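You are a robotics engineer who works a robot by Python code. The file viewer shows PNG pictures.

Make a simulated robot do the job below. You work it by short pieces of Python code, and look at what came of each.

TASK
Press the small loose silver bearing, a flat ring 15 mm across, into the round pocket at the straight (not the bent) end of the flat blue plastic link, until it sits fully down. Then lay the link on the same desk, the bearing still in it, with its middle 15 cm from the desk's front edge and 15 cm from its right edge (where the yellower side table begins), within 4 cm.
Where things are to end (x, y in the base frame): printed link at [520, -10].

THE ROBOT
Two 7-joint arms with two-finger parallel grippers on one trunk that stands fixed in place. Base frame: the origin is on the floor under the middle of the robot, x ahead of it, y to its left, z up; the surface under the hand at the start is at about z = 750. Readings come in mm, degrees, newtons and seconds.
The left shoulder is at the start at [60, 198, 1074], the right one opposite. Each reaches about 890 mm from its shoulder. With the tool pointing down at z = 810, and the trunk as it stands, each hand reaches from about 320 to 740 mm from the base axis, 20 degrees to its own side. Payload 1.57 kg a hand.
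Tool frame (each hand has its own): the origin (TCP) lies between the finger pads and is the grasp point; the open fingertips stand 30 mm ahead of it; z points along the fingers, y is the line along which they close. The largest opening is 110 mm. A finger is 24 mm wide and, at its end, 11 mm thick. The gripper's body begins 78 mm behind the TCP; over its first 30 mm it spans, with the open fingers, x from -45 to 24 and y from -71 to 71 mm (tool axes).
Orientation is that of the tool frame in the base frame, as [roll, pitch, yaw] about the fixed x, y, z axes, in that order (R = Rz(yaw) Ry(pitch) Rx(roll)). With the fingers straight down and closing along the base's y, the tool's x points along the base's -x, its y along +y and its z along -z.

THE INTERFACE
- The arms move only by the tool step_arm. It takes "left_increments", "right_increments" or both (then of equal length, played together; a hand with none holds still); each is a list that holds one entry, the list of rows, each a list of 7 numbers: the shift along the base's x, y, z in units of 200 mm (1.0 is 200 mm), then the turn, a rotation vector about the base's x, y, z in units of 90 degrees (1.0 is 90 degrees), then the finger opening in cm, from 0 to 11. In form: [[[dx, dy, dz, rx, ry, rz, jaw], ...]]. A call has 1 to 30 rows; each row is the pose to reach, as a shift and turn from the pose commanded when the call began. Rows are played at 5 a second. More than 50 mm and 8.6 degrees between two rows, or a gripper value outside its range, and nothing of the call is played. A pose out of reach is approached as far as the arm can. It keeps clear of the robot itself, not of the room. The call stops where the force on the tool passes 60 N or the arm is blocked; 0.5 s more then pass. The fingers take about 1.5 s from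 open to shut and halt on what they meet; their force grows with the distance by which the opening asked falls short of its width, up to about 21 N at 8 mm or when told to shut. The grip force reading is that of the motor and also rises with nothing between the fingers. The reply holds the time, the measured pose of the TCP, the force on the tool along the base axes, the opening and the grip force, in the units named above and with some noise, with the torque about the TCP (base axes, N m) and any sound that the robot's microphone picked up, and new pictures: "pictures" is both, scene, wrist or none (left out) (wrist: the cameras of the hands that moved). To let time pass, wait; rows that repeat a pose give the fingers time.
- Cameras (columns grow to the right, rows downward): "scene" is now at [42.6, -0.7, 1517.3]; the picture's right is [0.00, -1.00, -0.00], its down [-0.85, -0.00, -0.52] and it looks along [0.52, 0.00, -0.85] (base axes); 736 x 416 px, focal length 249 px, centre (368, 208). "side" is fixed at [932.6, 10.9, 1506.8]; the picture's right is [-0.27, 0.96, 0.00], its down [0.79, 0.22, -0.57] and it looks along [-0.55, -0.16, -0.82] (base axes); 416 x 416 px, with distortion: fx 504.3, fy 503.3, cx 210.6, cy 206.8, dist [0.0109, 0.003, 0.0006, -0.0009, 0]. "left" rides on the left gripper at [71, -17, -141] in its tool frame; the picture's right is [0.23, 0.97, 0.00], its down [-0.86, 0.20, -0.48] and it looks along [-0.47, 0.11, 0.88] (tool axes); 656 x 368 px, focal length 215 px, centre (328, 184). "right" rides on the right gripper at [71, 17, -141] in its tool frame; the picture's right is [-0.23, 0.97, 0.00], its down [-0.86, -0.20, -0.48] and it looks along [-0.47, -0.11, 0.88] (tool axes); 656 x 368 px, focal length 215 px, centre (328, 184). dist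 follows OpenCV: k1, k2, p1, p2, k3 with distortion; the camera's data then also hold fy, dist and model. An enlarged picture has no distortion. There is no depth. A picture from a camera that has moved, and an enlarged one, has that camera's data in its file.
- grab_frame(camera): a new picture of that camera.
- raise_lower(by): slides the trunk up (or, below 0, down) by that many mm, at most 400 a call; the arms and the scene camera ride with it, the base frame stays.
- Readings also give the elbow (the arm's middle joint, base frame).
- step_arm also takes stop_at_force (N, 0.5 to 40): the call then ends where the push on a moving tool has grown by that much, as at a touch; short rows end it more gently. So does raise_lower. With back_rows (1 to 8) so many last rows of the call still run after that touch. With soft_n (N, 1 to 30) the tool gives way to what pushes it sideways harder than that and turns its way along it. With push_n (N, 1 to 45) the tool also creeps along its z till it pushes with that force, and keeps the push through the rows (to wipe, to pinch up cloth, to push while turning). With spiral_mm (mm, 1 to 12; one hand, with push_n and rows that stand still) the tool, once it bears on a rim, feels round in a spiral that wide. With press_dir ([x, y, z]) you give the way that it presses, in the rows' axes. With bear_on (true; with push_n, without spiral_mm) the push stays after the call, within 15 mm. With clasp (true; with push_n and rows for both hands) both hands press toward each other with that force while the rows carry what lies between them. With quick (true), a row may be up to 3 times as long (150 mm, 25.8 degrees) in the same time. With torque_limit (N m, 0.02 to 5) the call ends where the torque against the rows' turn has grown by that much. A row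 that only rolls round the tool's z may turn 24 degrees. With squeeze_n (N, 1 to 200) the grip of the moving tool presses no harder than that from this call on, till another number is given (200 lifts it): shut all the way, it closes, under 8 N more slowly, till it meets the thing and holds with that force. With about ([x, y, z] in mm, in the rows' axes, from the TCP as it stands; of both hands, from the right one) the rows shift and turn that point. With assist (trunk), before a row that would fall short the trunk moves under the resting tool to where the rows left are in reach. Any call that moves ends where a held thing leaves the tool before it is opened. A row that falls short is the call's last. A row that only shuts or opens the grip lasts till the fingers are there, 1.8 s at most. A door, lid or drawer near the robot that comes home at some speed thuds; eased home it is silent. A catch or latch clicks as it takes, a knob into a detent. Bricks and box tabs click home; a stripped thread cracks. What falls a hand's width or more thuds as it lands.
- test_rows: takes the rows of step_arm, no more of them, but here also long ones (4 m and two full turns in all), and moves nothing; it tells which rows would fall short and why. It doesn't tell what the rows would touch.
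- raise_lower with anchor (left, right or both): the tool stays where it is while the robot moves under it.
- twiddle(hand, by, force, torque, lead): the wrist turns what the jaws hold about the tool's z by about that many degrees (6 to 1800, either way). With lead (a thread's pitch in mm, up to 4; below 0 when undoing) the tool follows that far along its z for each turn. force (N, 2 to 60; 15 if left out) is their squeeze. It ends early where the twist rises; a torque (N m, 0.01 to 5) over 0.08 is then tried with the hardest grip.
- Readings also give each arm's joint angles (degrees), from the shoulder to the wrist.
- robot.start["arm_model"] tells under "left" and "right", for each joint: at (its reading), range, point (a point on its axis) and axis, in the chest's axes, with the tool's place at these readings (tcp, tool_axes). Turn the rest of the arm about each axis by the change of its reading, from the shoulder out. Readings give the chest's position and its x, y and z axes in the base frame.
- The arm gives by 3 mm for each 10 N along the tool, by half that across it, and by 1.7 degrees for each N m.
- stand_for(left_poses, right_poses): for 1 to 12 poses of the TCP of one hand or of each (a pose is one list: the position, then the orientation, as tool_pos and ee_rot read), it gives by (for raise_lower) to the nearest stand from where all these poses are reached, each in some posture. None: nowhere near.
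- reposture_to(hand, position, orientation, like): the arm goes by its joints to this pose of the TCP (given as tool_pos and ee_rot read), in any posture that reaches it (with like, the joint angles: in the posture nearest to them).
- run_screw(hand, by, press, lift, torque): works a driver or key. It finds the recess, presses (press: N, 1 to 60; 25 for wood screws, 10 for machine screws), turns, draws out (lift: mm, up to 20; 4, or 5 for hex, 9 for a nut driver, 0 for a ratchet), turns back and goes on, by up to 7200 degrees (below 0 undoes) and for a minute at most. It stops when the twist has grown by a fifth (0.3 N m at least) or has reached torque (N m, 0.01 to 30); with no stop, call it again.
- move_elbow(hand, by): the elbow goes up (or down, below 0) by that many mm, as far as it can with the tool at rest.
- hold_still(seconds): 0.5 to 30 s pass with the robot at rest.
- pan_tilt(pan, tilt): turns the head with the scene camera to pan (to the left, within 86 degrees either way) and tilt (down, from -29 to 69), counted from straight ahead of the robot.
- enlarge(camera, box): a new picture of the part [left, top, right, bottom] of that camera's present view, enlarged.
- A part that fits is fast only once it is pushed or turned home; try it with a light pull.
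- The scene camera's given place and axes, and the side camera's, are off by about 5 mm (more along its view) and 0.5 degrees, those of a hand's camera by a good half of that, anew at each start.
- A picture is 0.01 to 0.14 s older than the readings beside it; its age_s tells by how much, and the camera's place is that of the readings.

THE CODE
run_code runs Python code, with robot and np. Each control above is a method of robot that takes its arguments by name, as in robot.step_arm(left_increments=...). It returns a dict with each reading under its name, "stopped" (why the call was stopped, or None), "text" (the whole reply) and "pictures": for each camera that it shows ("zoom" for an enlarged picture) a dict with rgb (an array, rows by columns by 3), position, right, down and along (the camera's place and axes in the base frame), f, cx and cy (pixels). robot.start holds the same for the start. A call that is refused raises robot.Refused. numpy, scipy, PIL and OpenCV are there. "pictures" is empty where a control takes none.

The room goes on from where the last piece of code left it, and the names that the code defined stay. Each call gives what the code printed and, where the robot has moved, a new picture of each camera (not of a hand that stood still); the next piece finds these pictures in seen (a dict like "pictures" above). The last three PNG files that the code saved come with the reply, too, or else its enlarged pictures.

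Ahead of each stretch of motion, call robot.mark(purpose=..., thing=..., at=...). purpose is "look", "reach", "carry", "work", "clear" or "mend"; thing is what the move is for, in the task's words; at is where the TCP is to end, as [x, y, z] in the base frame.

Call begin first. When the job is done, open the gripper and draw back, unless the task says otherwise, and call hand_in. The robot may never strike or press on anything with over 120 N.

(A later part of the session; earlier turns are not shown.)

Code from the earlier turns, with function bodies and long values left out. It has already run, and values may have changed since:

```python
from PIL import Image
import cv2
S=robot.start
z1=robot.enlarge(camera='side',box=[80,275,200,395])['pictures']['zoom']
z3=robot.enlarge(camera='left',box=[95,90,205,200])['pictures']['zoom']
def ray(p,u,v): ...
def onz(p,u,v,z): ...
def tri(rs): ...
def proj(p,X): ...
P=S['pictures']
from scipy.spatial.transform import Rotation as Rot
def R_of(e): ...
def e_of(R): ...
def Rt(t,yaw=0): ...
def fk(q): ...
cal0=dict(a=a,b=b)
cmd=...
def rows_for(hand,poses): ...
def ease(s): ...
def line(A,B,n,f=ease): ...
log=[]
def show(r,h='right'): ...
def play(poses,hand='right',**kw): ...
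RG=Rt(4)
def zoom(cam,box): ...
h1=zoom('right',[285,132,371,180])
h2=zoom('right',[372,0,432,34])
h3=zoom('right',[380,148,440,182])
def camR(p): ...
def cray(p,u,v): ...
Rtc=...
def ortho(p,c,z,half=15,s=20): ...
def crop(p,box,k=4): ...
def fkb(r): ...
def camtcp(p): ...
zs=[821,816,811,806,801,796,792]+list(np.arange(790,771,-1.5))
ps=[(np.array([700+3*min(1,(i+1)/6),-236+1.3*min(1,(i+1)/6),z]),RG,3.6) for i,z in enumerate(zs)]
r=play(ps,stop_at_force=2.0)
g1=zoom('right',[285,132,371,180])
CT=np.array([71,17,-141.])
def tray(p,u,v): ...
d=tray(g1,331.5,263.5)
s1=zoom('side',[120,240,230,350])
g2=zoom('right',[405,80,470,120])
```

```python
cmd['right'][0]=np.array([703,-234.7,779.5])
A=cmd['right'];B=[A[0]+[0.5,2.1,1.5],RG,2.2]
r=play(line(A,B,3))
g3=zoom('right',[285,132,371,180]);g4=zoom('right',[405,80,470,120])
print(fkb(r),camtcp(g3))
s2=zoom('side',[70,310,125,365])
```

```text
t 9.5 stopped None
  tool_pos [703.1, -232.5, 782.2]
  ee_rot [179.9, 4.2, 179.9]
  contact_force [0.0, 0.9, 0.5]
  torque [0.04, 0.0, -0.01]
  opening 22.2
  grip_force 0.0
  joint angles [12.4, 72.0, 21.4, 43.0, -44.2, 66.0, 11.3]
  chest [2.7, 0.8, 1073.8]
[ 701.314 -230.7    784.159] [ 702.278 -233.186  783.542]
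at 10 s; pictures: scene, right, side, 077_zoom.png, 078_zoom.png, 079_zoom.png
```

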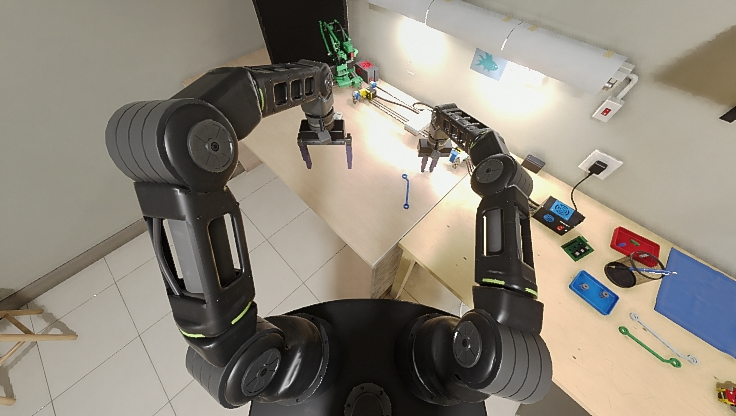

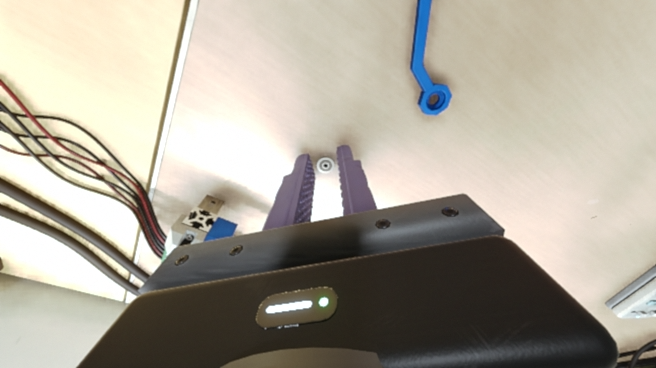

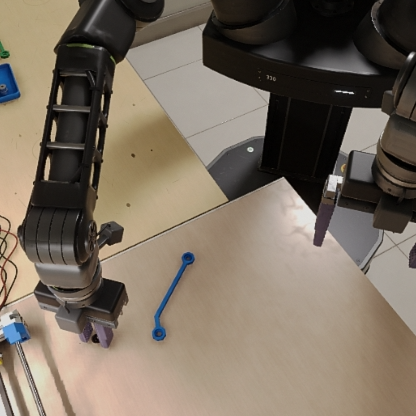

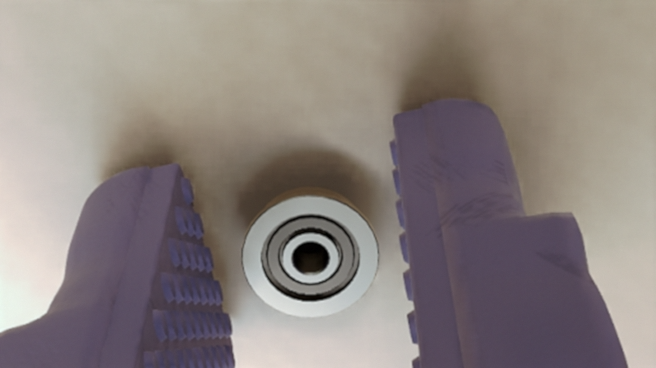

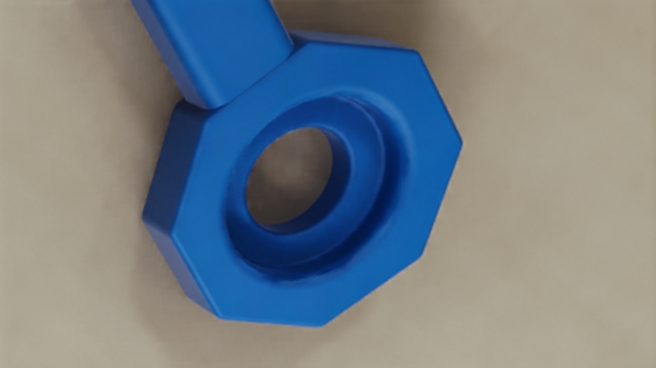

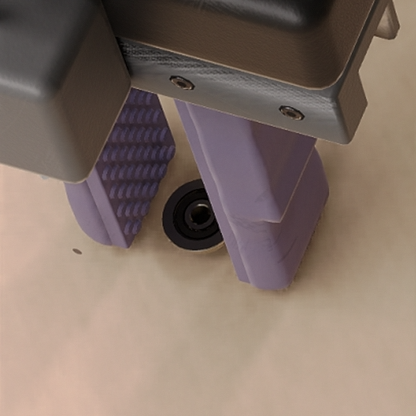

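```python
d=tray(g3,310.7,256.3);print(CT+d/d[2]*165.9)
A=cmd['right']
r=play([(A[0],RG,0.0)])
g5=zoom('right',[285,132,371,180])
s3=zoom('side',[70,310,125,365])
print(fkb(r),camtcp(g5))
```

```text
[ 0.787 -1.103 24.9  ]
t 10.3 stopped None
  tool_pos [703.4, -232.6, 782.3]
  ee_rot [179.8, 4.1, 179.9]
  contact_force [0.4, 0.0, 1.0]
  torque [-0.01, 0.0, 0.01]
  opening 13.9
  grip_force 21.1
  joint angles [12.4, 72.2, 21.4, 42.6, -44.1, 66.2, 11.1]
  chest [2.7, 0.8, 1073.8]
[ 701.435 -231.266  783.797] [ 702.633 -233.306  783.65 ]
at 10 s; pictures: scene, right, side, 082_zoom.png, 083_zoom.png
```

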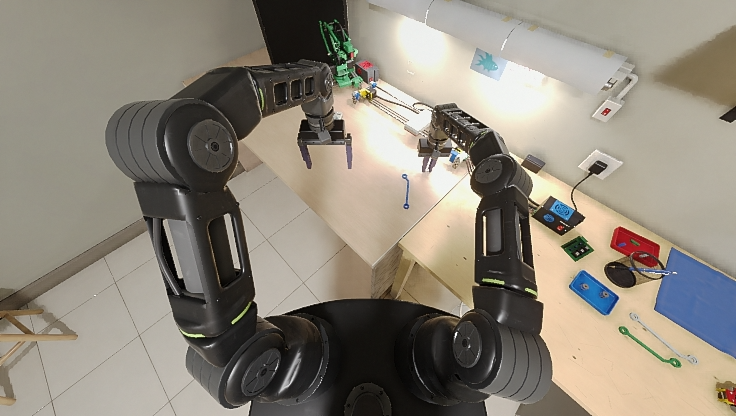

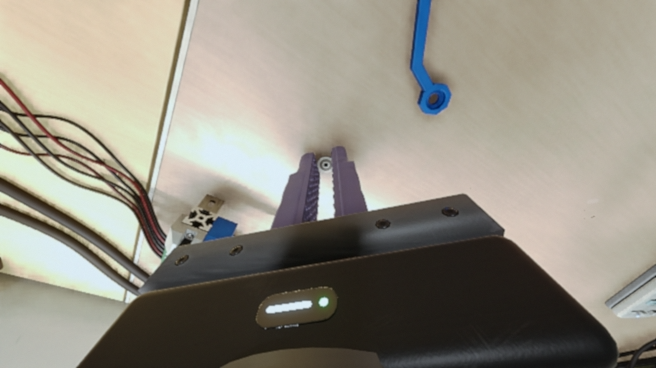

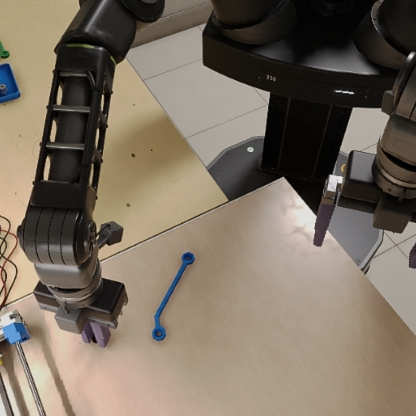

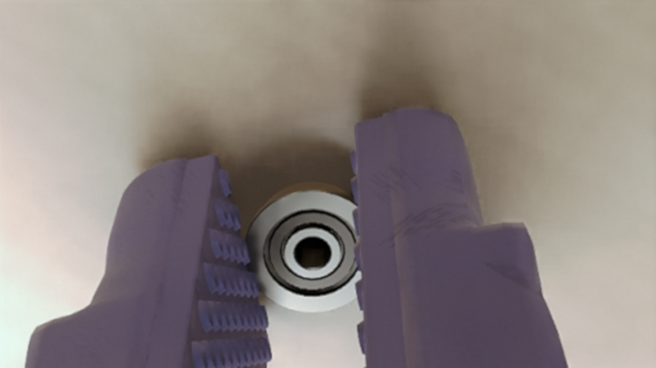

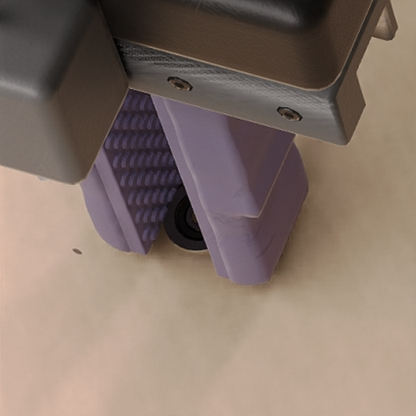

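```python
sh=onz(s1,257,65,757)-onz(z1,57.5,218.5,755);print(sh)
A=cmd['right'];grasp_cmd=A[0].copy();grasp_r=r
tgt=A[0]+[sh[0],sh[1],37]
n=12;ps=[]
for i in range(1,n+1):
    s=i/n;sx=ease(np.clip((s-0.12)/0.88,0,1));sz=ease(np.clip(s/0.45,0,1))
    ps.append((A[0]+[sh[0]*sx,sh[1]*sx,37*sz],RG,0.0))
robot.mark(purpose='carry',thing='silver bearing',at=[float(tgt[0]),float(tgt[1]),788])
r=play(ps)
k1=zoom('right',[275,118,375,180])
s4=zoom('side',[150,220,220,290])
print(fkb(r),camtcp(k1),tgt)
```

```text
[-172.516   93.721    2.   ]
t 13.2 stopped None
  tool_pos [531.3, -141.5, 821.4]
  ee_rot [179.8, 4.1, 179.9]
  contact_force [-0.2, -0.2, -1.0]
  torque [0.01, -0.01, -0.02]
  opening 13.9
  grip_force 21.5
  joint angles [9.2, 40.9, 19.3, 103.5, -48.7, 46.2, 42.1]
  chest [2.2, 0.9, 1073.9]
[ 529.674 -139.516  822.049] [ 531.136 -140.234  819.673] [ 530.984 -138.879  818.   ]
at 13 s; pictures: scene, right, side, 086_zoom.png, 087_zoom.png
```

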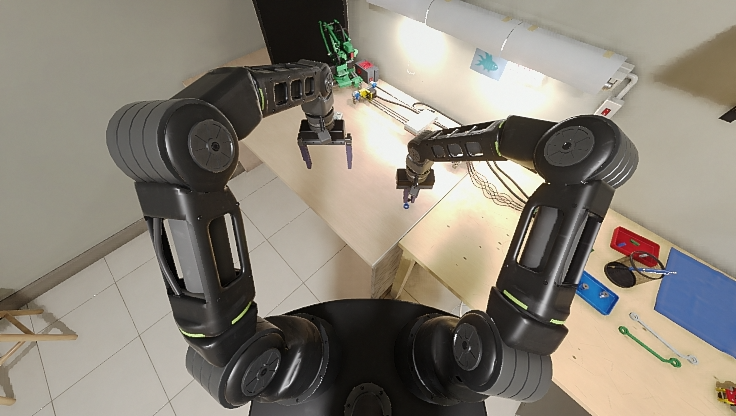

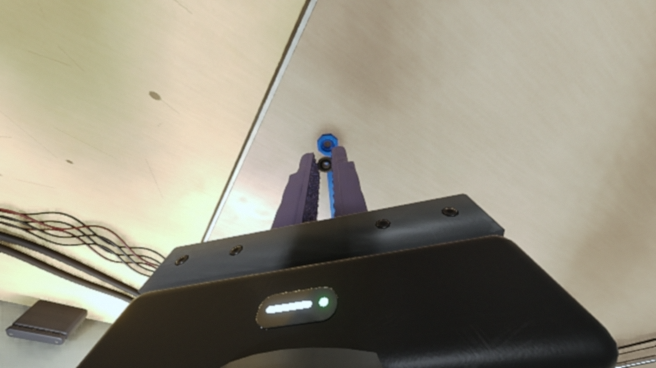

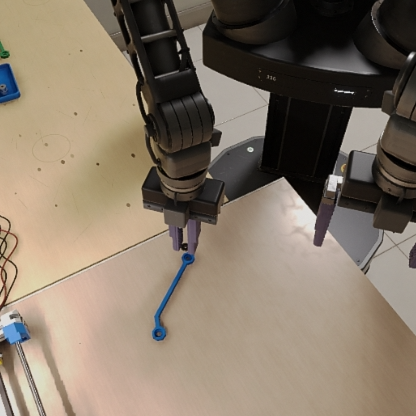

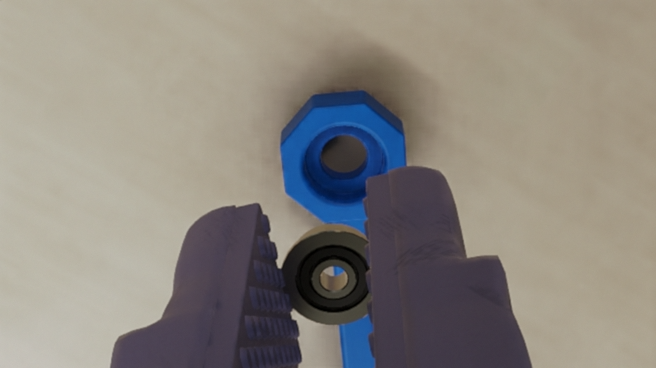

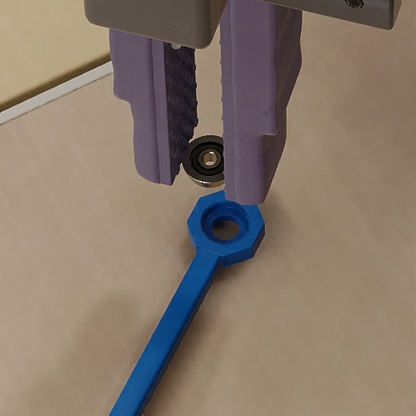

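```python
k2=zoom('right',[285,128,371,176])
s5=zoom('side',[170,236,204,270])
crop(k2,(235,30,425,360),4).save('c1.png')
crop(s5,(0,0,416,416),3).save('c2.png')
```

```text
at 13 s; pictures: c1.png, c2.png
```

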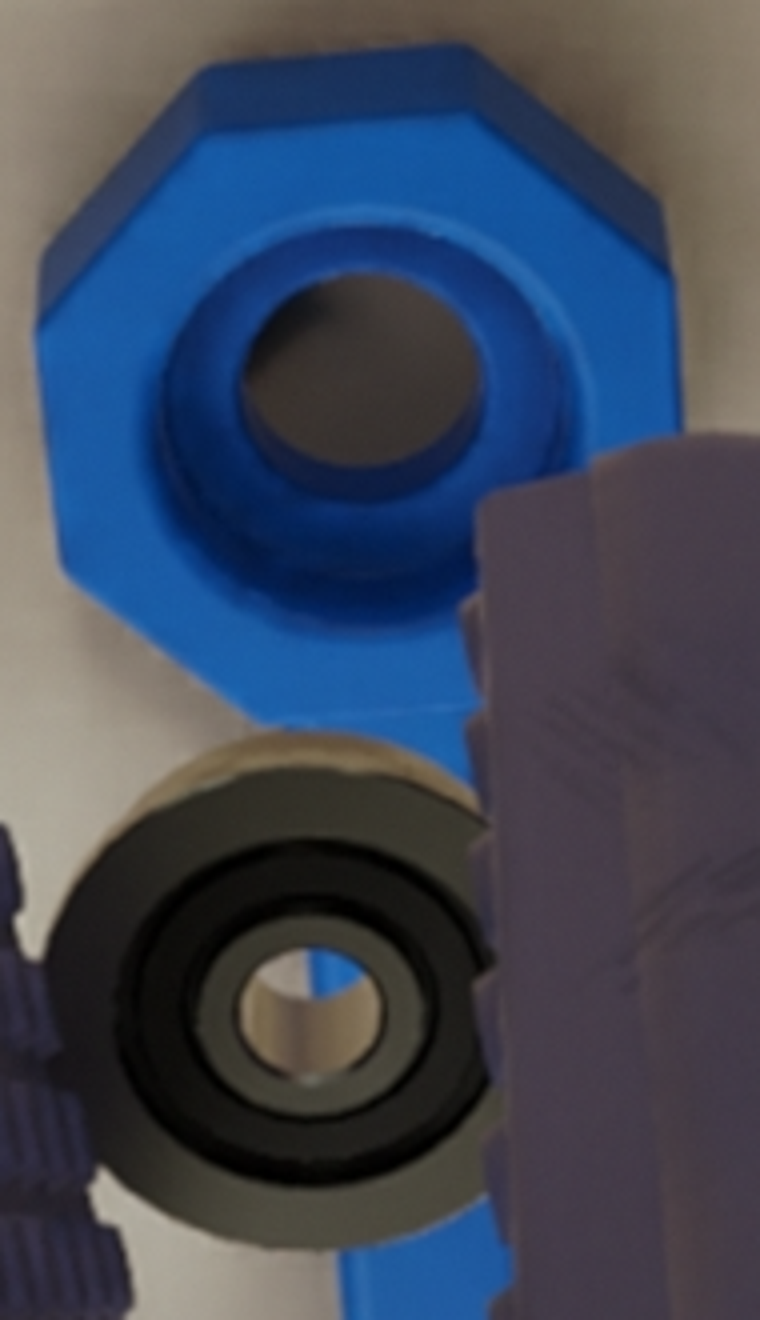

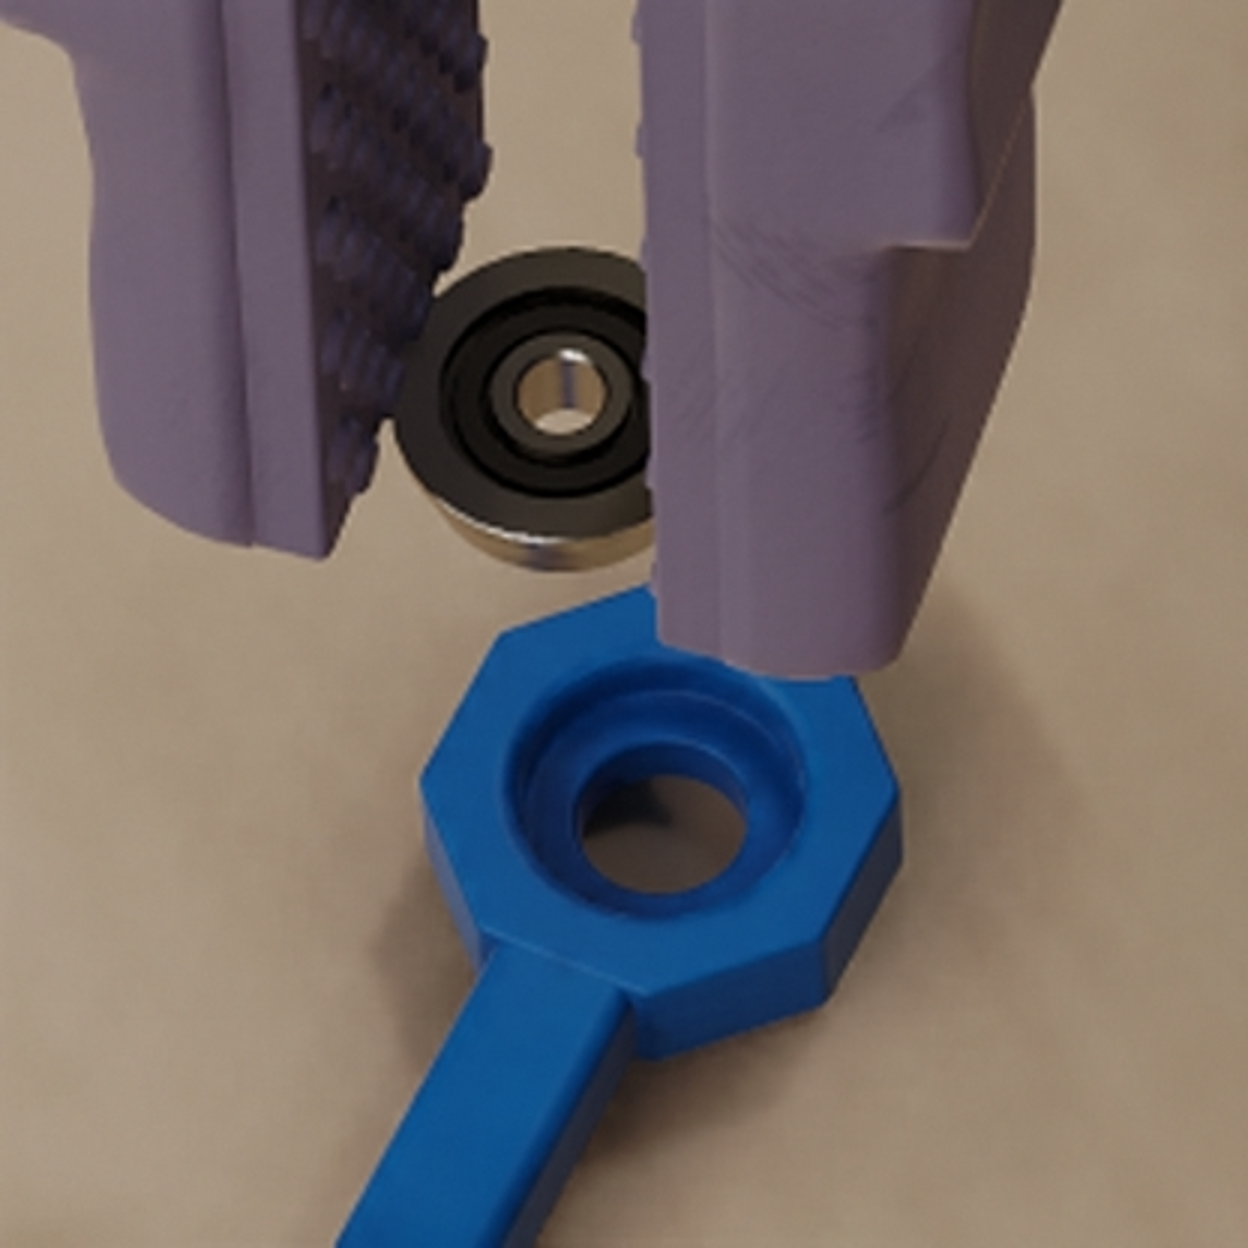

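```python
def rel(ph,bh,qh,psd,bs,qs):
    d=tray(ph,*bh);L=np.linalg.norm(d/d[2]*165.9)
    o,dd=ray(ph,*bh);Bp=o+dd*L
    o2,d2=ray(psd,*bs);off=(Bp-o2)-d2*((Bp-o2)@d2)
    o3,d3=ray(psd,*qs)
    Q,res=tri([ray(ph,*qh),(o3+off,d3)])
    print('B',Bp,'sideoff',off,'Q',Q,res,'Q-B',Q-Bp);return Bp,Q,off
Bp,Q,soff=rel(k2,(235+311/4,30+1016/4),(235+367/4,30+422/4),s5,(562/3,392/3),(658/3,786/3))
cs=[(205,133),(470,112),(672,275),(265,725),(62,570),(37,330)]
W=np.array([onz(k2,235+u/4,30+v/4,Q[2]) for u,v in cs]);print(W-Q,np.linalg.norm(W-Q,axis=1))
print('pocket outer dia',np.linalg.norm(onz(k2,235+137/4,30+422/4,Q[2])-onz(k2,235+597/4,30+422/4,Q[2])))
# thickness from side view
for h in (6,7,8): print(h,proj(s5,onz(s5,820/3,942/3,757)-[0,0,h])*3)
# bearing tilt from ellipse
for z,(u0,v0,k),pts in ((k2,(235,30,4),[(115,1020),(308,838),(308,1187)]),(s5,(0,0,3),[(440,392),(562,286),(562,497)])):
    W=np.array([onz(z,u0+u/k,v0+v/k,Bp[2]) for u,v in pts]);c=(W[1]+W[2])/2;print(np.linalg.norm(W-c,axis=1))
```

```text
B [ 531.906 -141.01   794.76 ] sideoff [-6.561  1.907  3.206] Q [ 530.442 -138.391  757.603] [np.float64(0.0017701462187232908), np.float64(0.0017701462187300608)] Q-B [ -1.463   2.619 -37.156]
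[[-10.585  -2.739   0.   ]
 [ -9.309   5.487   0.   ]
 [ -2.57   10.551   0.   ]
 [  9.585  -5.694   0.   ]
 [  2.666 -10.812   0.   ]
 [ -5.507  -9.507   0.   ]] [10.933 10.806 10.86  11.149 11.135 10.987]
pocket outer dia 14.787081179669114
6 [ 824.437 1004.611]
7 [ 825.072 1015.006]
8 [ 825.705 1025.38 ]
[5.312 5.395 5.395]
[5.438 5.444 5.444]
at 13 s; pictures: none, as the robot has not moved
```

```python
A=cmd['right'];B=[A[0]+[-1.46,2.62,-29],RG,0.0]
r=play(line(A,B,6))
k3=zoom('right',[285,128,371,176])
s6=zoom('side',[170,240,204,274])
crop(k3,(225,100,415,368),4).save('c1.png')
crop(s6,(0,0,416,416),3).save('c2.png')
print(fkb(r),camtcp(k3))
```

```text
t 14.6 stopped None
  tool_pos [528.5, -136.3, 790.2]
  ee_rot [179.8, 4.1, 179.9]
  contact_force [0.6, -0.3, -0.5]
  torque [0.0, 0.03, -0.02]
  opening 13.9
  grip_force 21.4
  joint angles [8.1, 44.4, 16.8, 103.6, -51.2, 42.6, 44.8]
  chest [2.3, 0.9, 1073.8]
[ 527.043 -134.927  790.988] [ 527.744 -137.561  791.313]
at 15 s; pictures: scene, right, side, c1.png, c2.png
```

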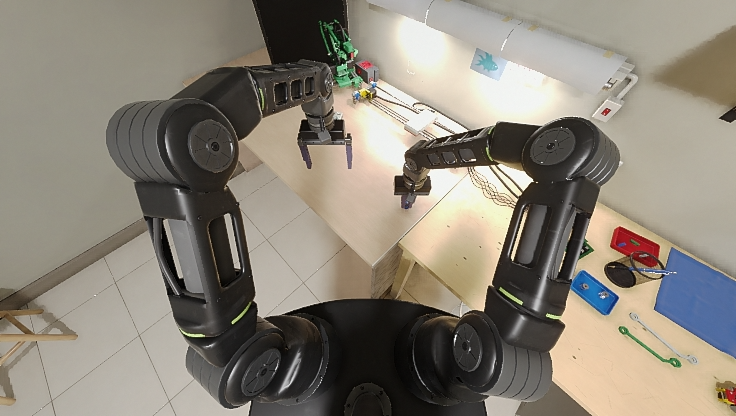

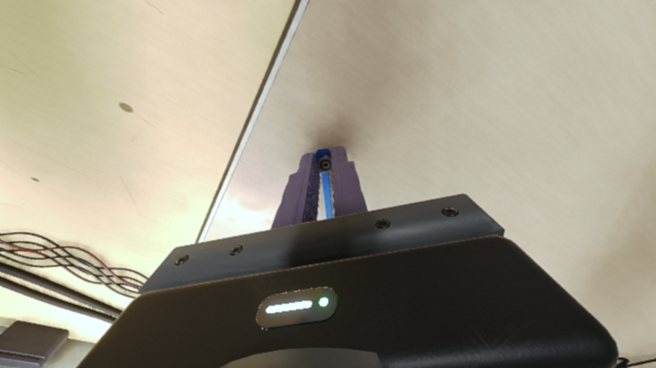

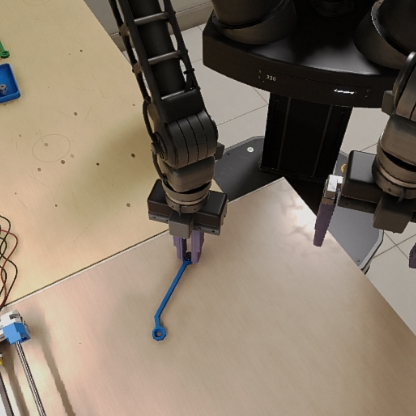

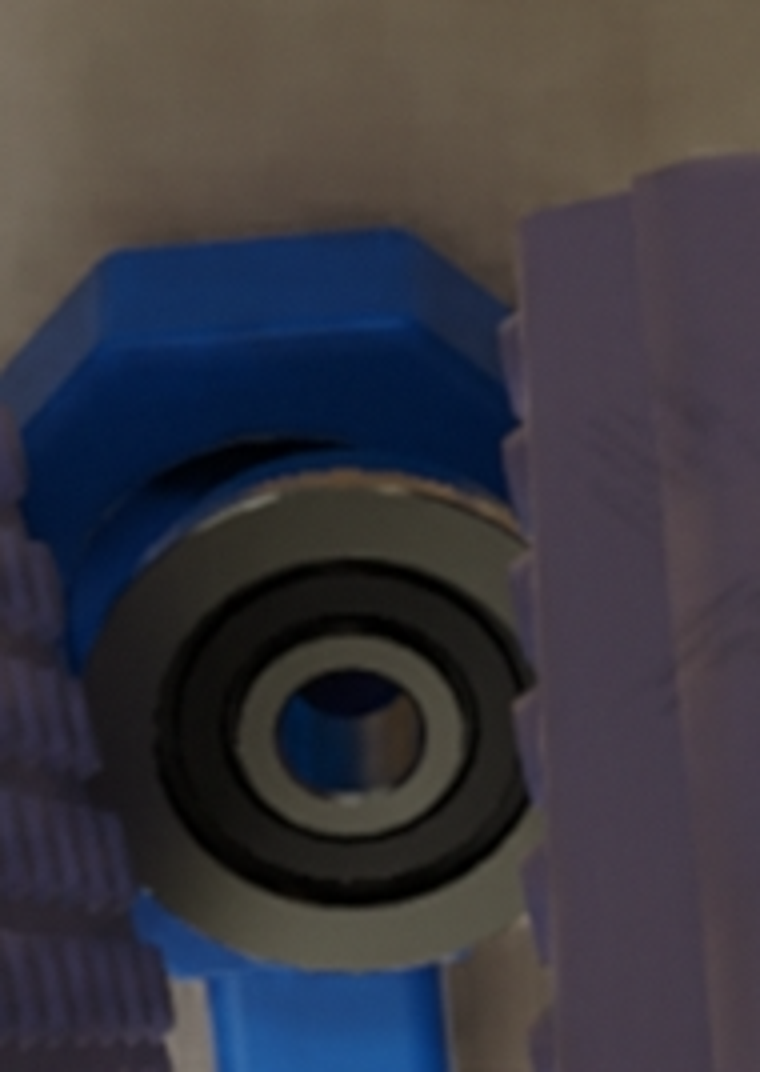

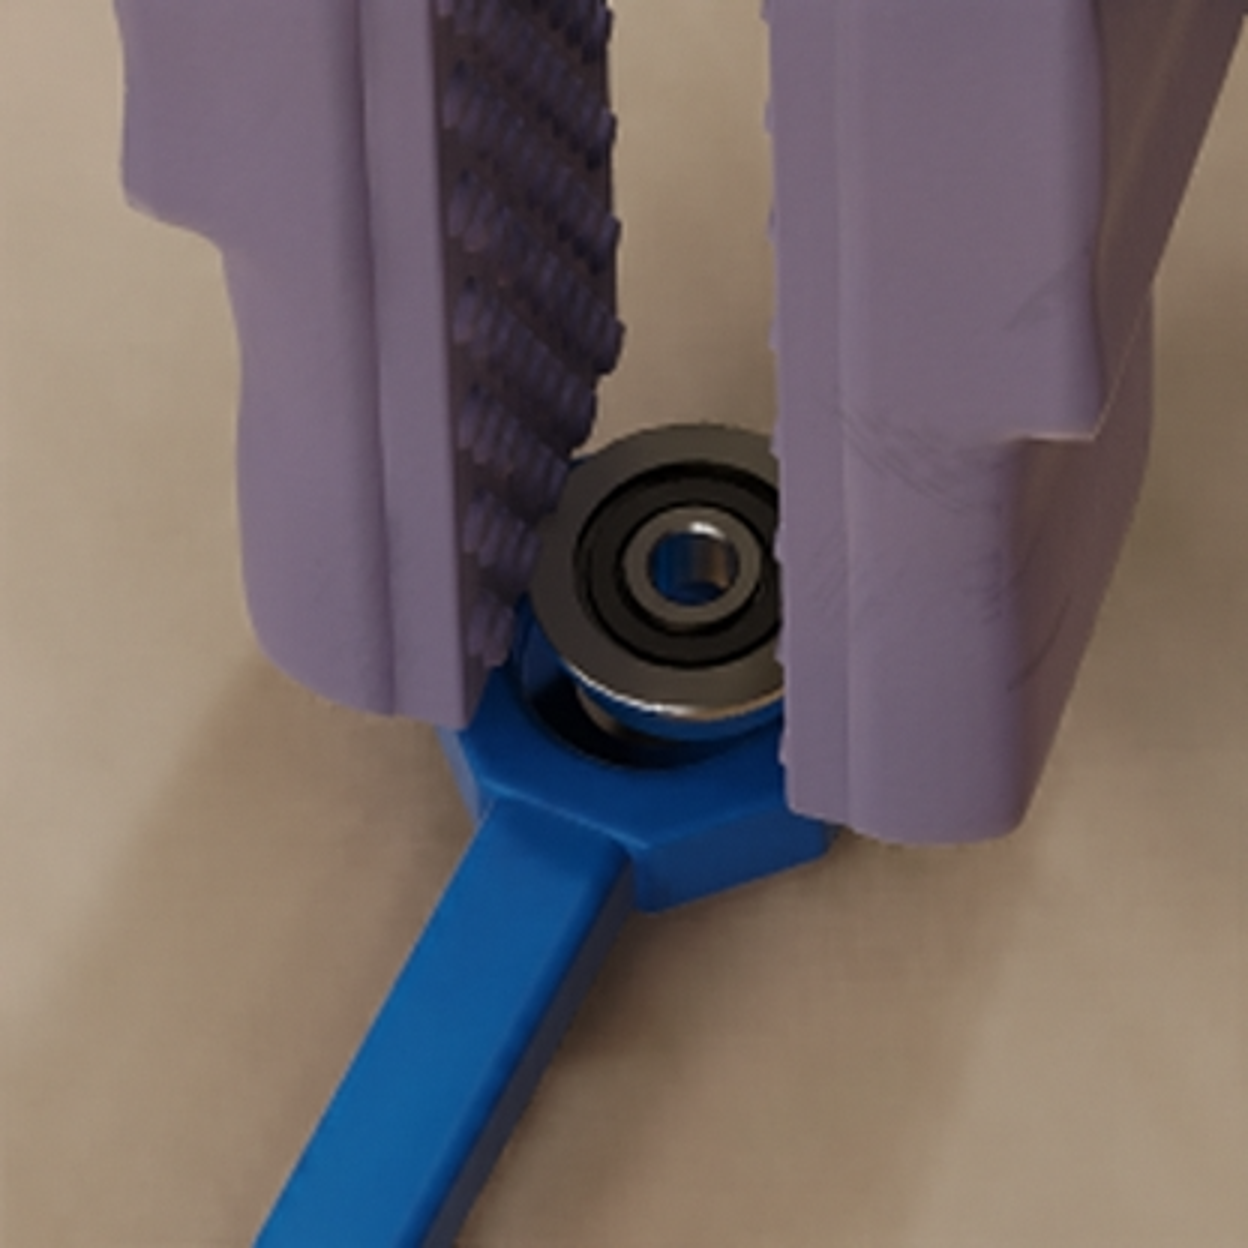

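```python
from scipy.optimize import least_squares
offs=np.array([[-10.585,-2.739,0],[-9.309,5.487,0],[9.585,-5.694,0]])
def rel2(ph,bh,corners,psd,bs,qray):
    d=tray(ph,*bh);L=np.linalg.norm(d/d[2]*165.9)
    o,dd=ray(ph,*bh);Bp=o+dd*L
    o2,d2=ray(psd,*bs);off=(Bp-o2)-d2*((Bp-o2)@d2)
    rs=[(ray(ph,*c)[0]-of,ray(ph,*c)[1]) for c,of in zip(corners,offs)]
    Q,res=tri(rs+[(qray[0]+off,qray[1])]*len(rs))
    print('B',Bp,'Q',Q,np.array(res),'Q-B',Q-Bp);return Q-Bp
qray=ray(s5,658/3,786/3)
f=lambda u,v:(225+u/4,100+v/4)
e=rel2(k3,f(351,736),[f(102,350),f(412,320),f(175,977)],s6,(692/3,566/3),qray)
```

```text
B [ 528.481 -138.389  766.399] Q [ 529.012 -140.199  759.697] [0.178 0.219 0.228 0.004 0.004 0.004] Q-B [ 0.531 -1.81  -6.702]
at 15 s; pictures: none, as the robot has not moved
```

```python
A=cmd['right'];B=[A[0]+[0.5,-1.7,-0.7],RG,0.0]
r=play(line(A,B,2))
def look():
    k=zoom('right',[285,128,371,176]);s=zoom('side',[170,240,204,274])
    crop(k,(225,100,415,368),4).save('c1.png');crop(s,(0,0,416,416),3).save('c2.png')
    print(fkb(log[-1]),camtcp(k));return k,s
k4,s7=look()
```

```text
t 15.2 stopped None
  tool_pos [528.9, -137.0, 788.6]
  ee_rot [179.8, 4.1, 179.9]
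  contact_force [-0.4, -0.8, -0.6]
  torque [-0.01, 0.01, 0.0]
  opening 13.9
  grip_force 21.3
  joint angles [8.2, 44.4, 16.8, 103.6, -51.2, 42.5, 44.5]
  chest [2.3, 0.9, 1073.8]
[ 527.276 -135.395  790.732] [ 528.064 -139.236  789.865]
at 15 s; pictures: scene, side, c1.png, c2.png
```

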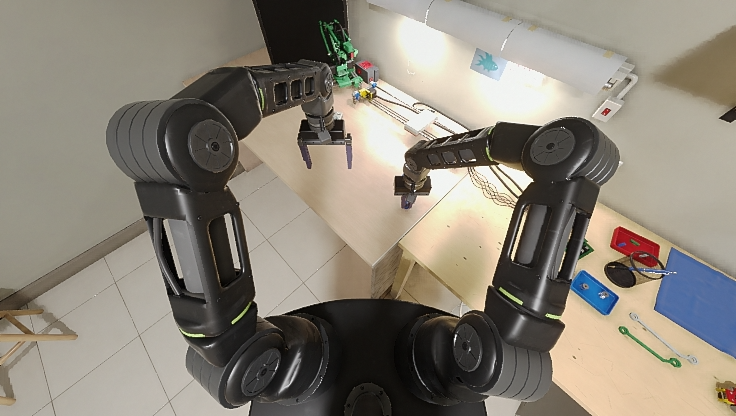

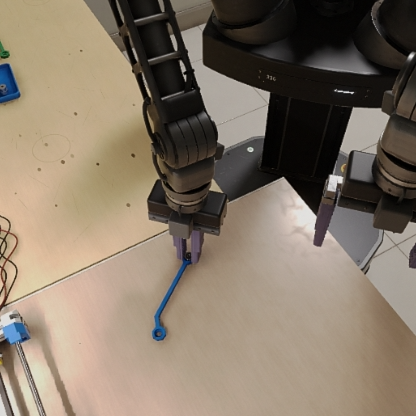

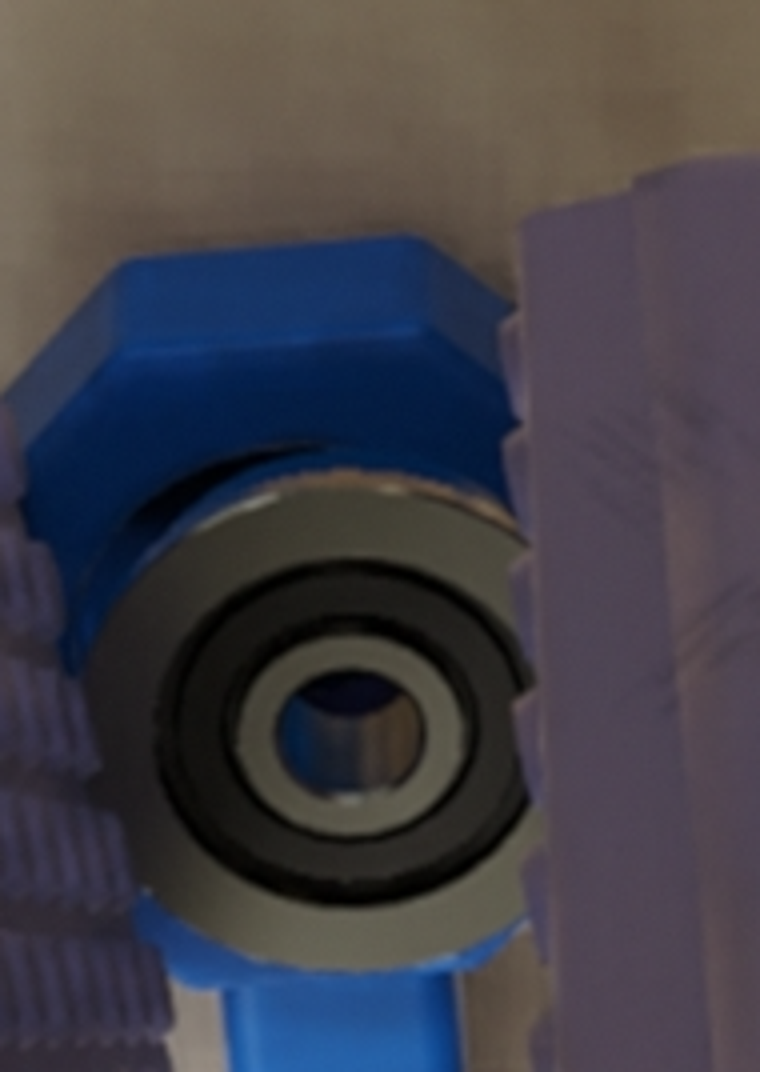

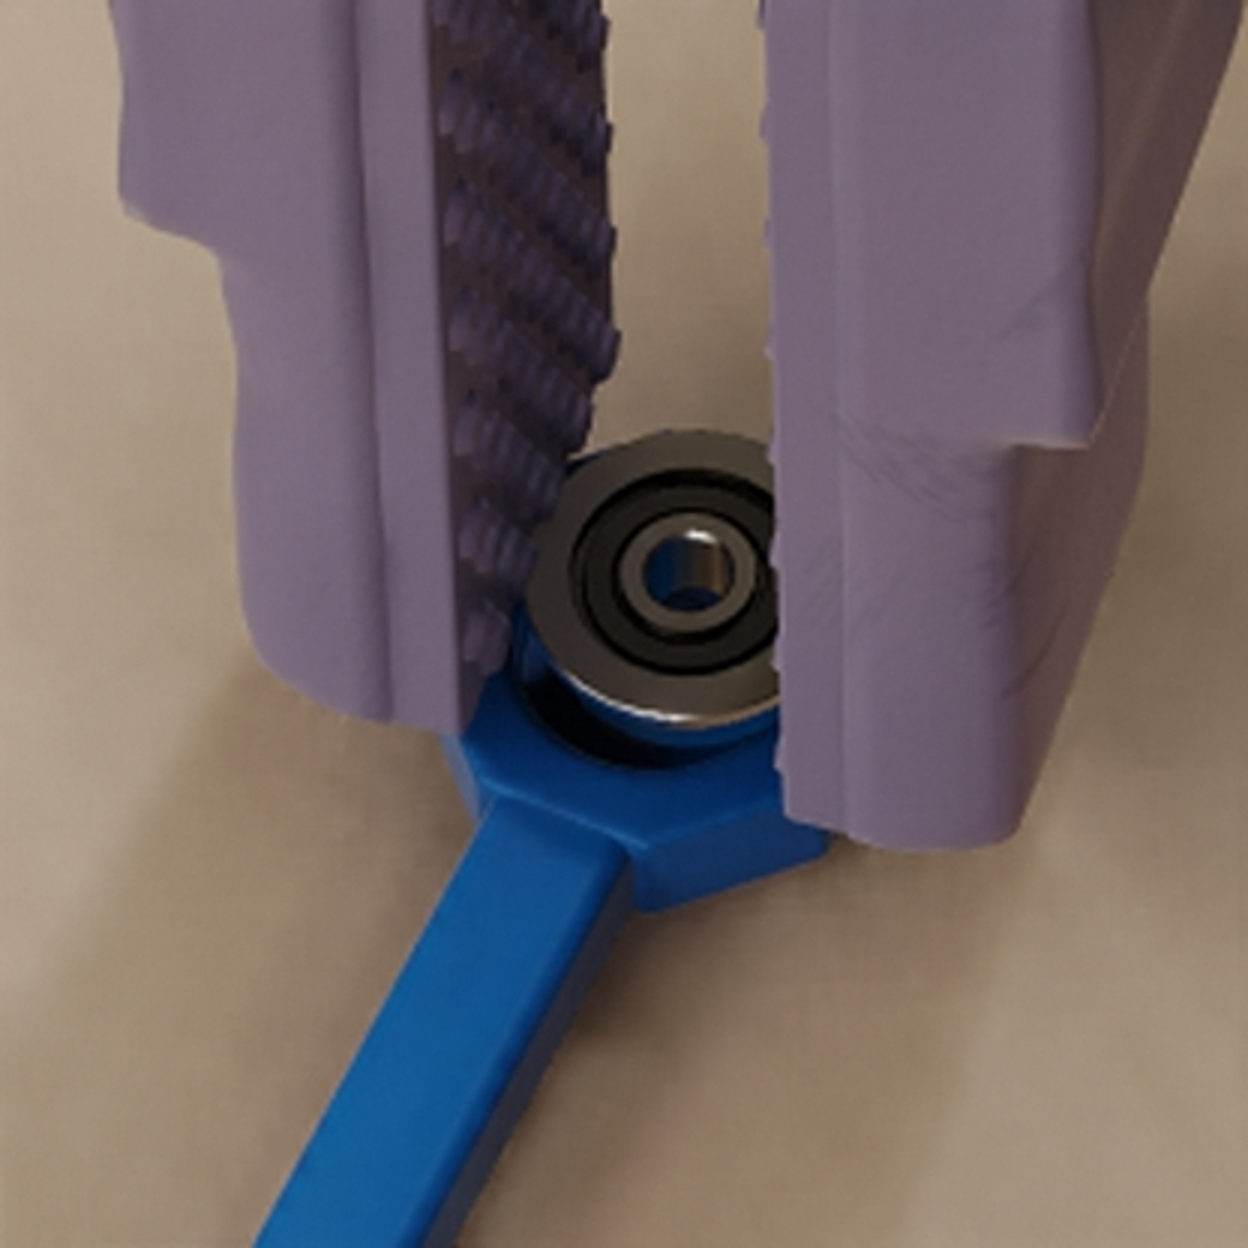

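```python
e=rel2(k4,f(351,736),[f(117,356),f(427,326),f(190,984)],s7,(688/3,573/3),qray)
A=cmd['right'];B=[A[0]+[e[0]*0.8,e[1]*0.85,-0.2],RG,0.0]
r=play(line(A,B,2))
k5,s8=look()
```

```text
B [ 528.794 -140.026  764.948] Q [ 529.298 -141.498  758.943] [0.15  0.331 0.228 0.125 0.125 0.125] Q-B [ 0.503 -1.472 -6.005]
t 15.9 stopped None
  tool_pos [527.8, -139.5, 788.3]
  ee_rot [179.8, 4.1, 179.9]
  contact_force [-0.1, 0.3, 0.3]
  torque [-0.01, -0.03, 0.01]
  opening 13.9
  grip_force 21.1
  joint angles [8.4, 44.2, 16.8, 103.7, -51.2, 42.5, 44.4]
  chest [2.2, 0.9, 1073.9]
[ 527.208 -137.465  791.403] [ 527.496 -139.715  789.05 ]
at 16 s; pictures: scene, side, c1.png, c2.png
```

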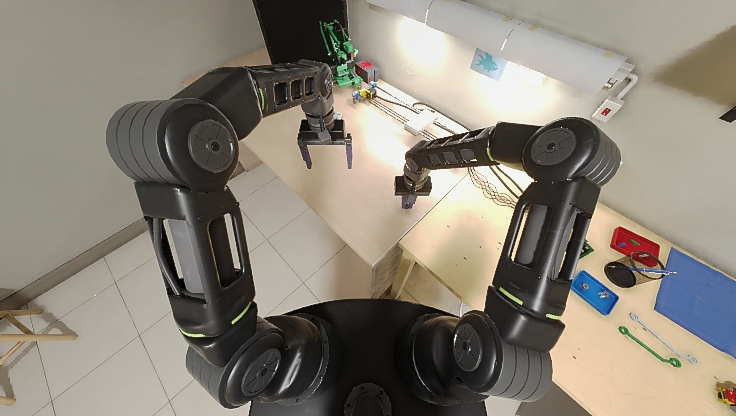

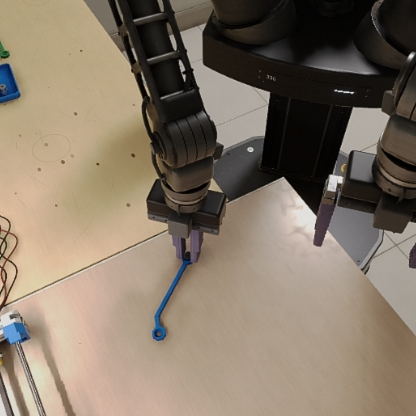

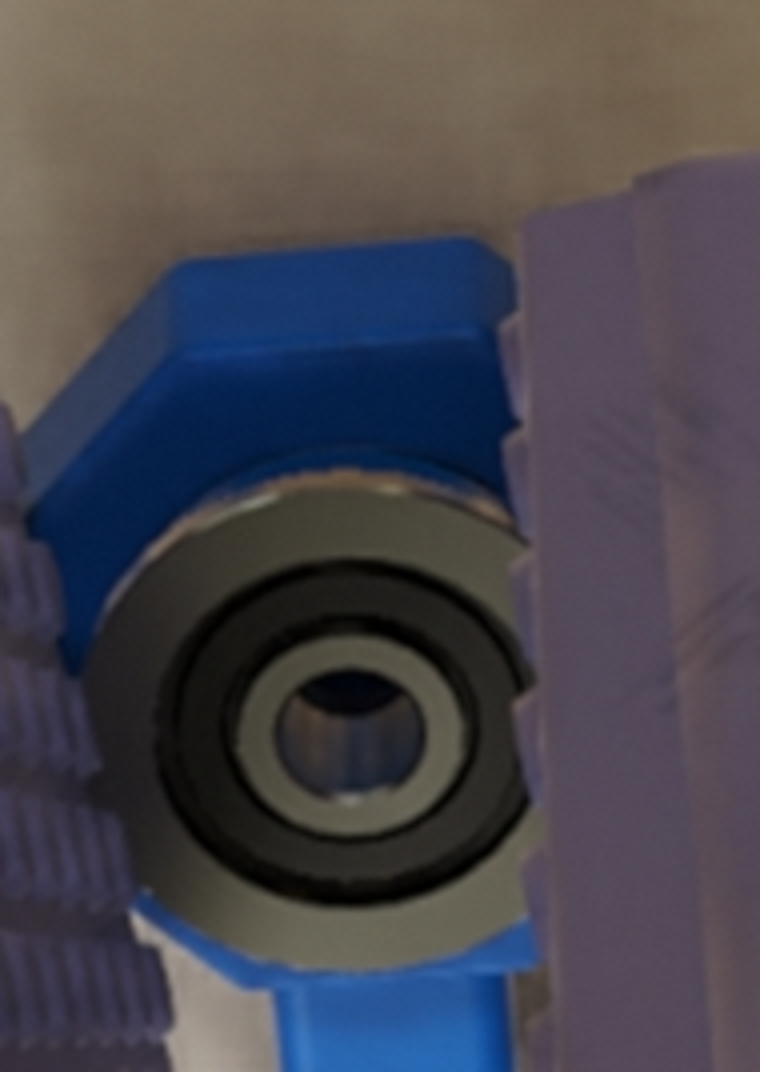

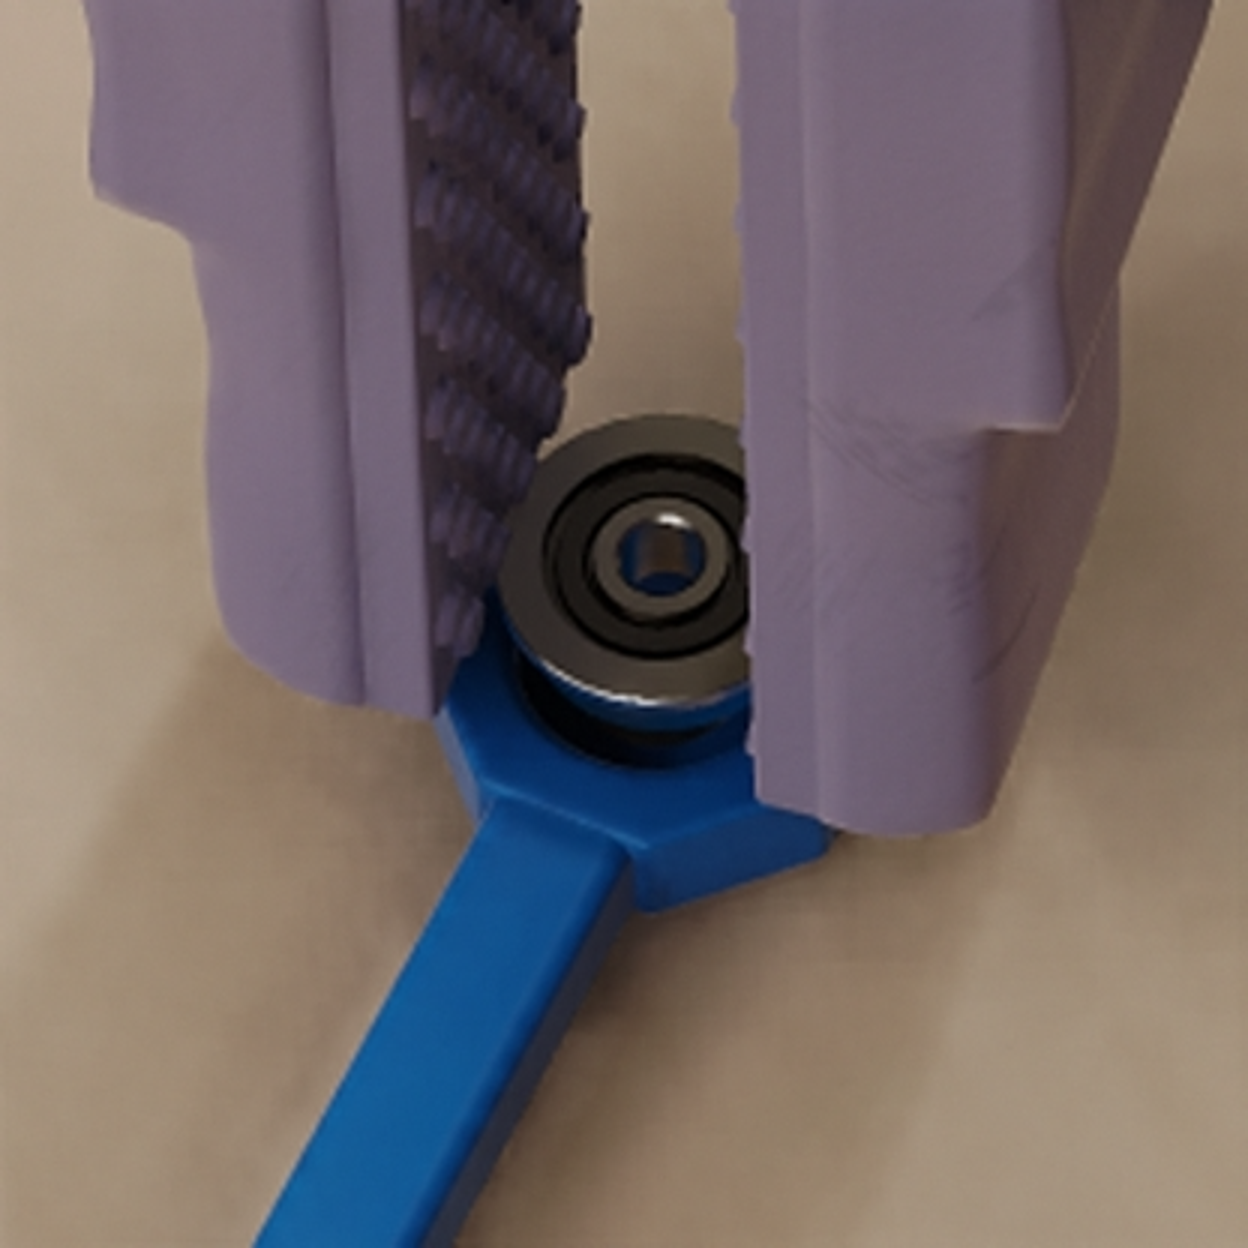

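```python
e=rel2(k5,f(351,736),[f(174,358),f(485,328),f(248,987)],s8,(660/3,557/3),qray)
if np.hypot(e[0],e[1])<0.9:
    robot.mark(purpose='work',thing='silver bearing',at=[528,-139,786])
    A=cmd['right']
    ps=[(A[0]+[e[0]*min(1,i/2),e[1]*min(1,i/2),-0.6*i],RG,0.0) for i in range(1,11)]
    r=play(ps,stop_at_force=3.0)
    k6,s9=look()
```

```text
B [ 528.226 -140.48   764.136] Q [ 529.192 -140.423  758.14 ] [0.116 0.332 0.214 0.156 0.156 0.156] Q-B [ 0.966  0.057 -5.996]
at 16 s; pictures: none, as the robot has not moved
```

```python
robot.mark(purpose='work',thing='silver bearing',at=[529,-139,786])
A=cmd['right']
ps=[(A[0]+[0.85,0,0],RG,0.0)]+[(A[0]+[0.85,-0.15,-0.55*i],RG,0.0) for i in range(1,11)]
r=play(ps,stop_at_force=3.0)
k6,s9=look()
```

```text
t 17.6 stopped stopped in row 6 (right hand): the force on the tool changed by as much as was asked; the commanded pose now lies on the row's line, as far along as the tool got
  tool_pos [529.7, -137.5, 789.8]
  ee_rot [179.8, 4.1, 179.9]
  contact_force [0.9, -0.1, 0.2]
  torque [0.0, -0.06, 0.0]
  opening 13.9
  grip_force 20.7
  joint angles [8.3, 44.5, 16.7, 103.2, -51.1, 42.6, 44.2]
  chest [2.2, 0.9, 1073.8]
[ 529.276 -137.391  790.742] [ 530.356 -137.936  789.542]
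at 18 s; pictures: scene, side, c1.png, c2.png
```

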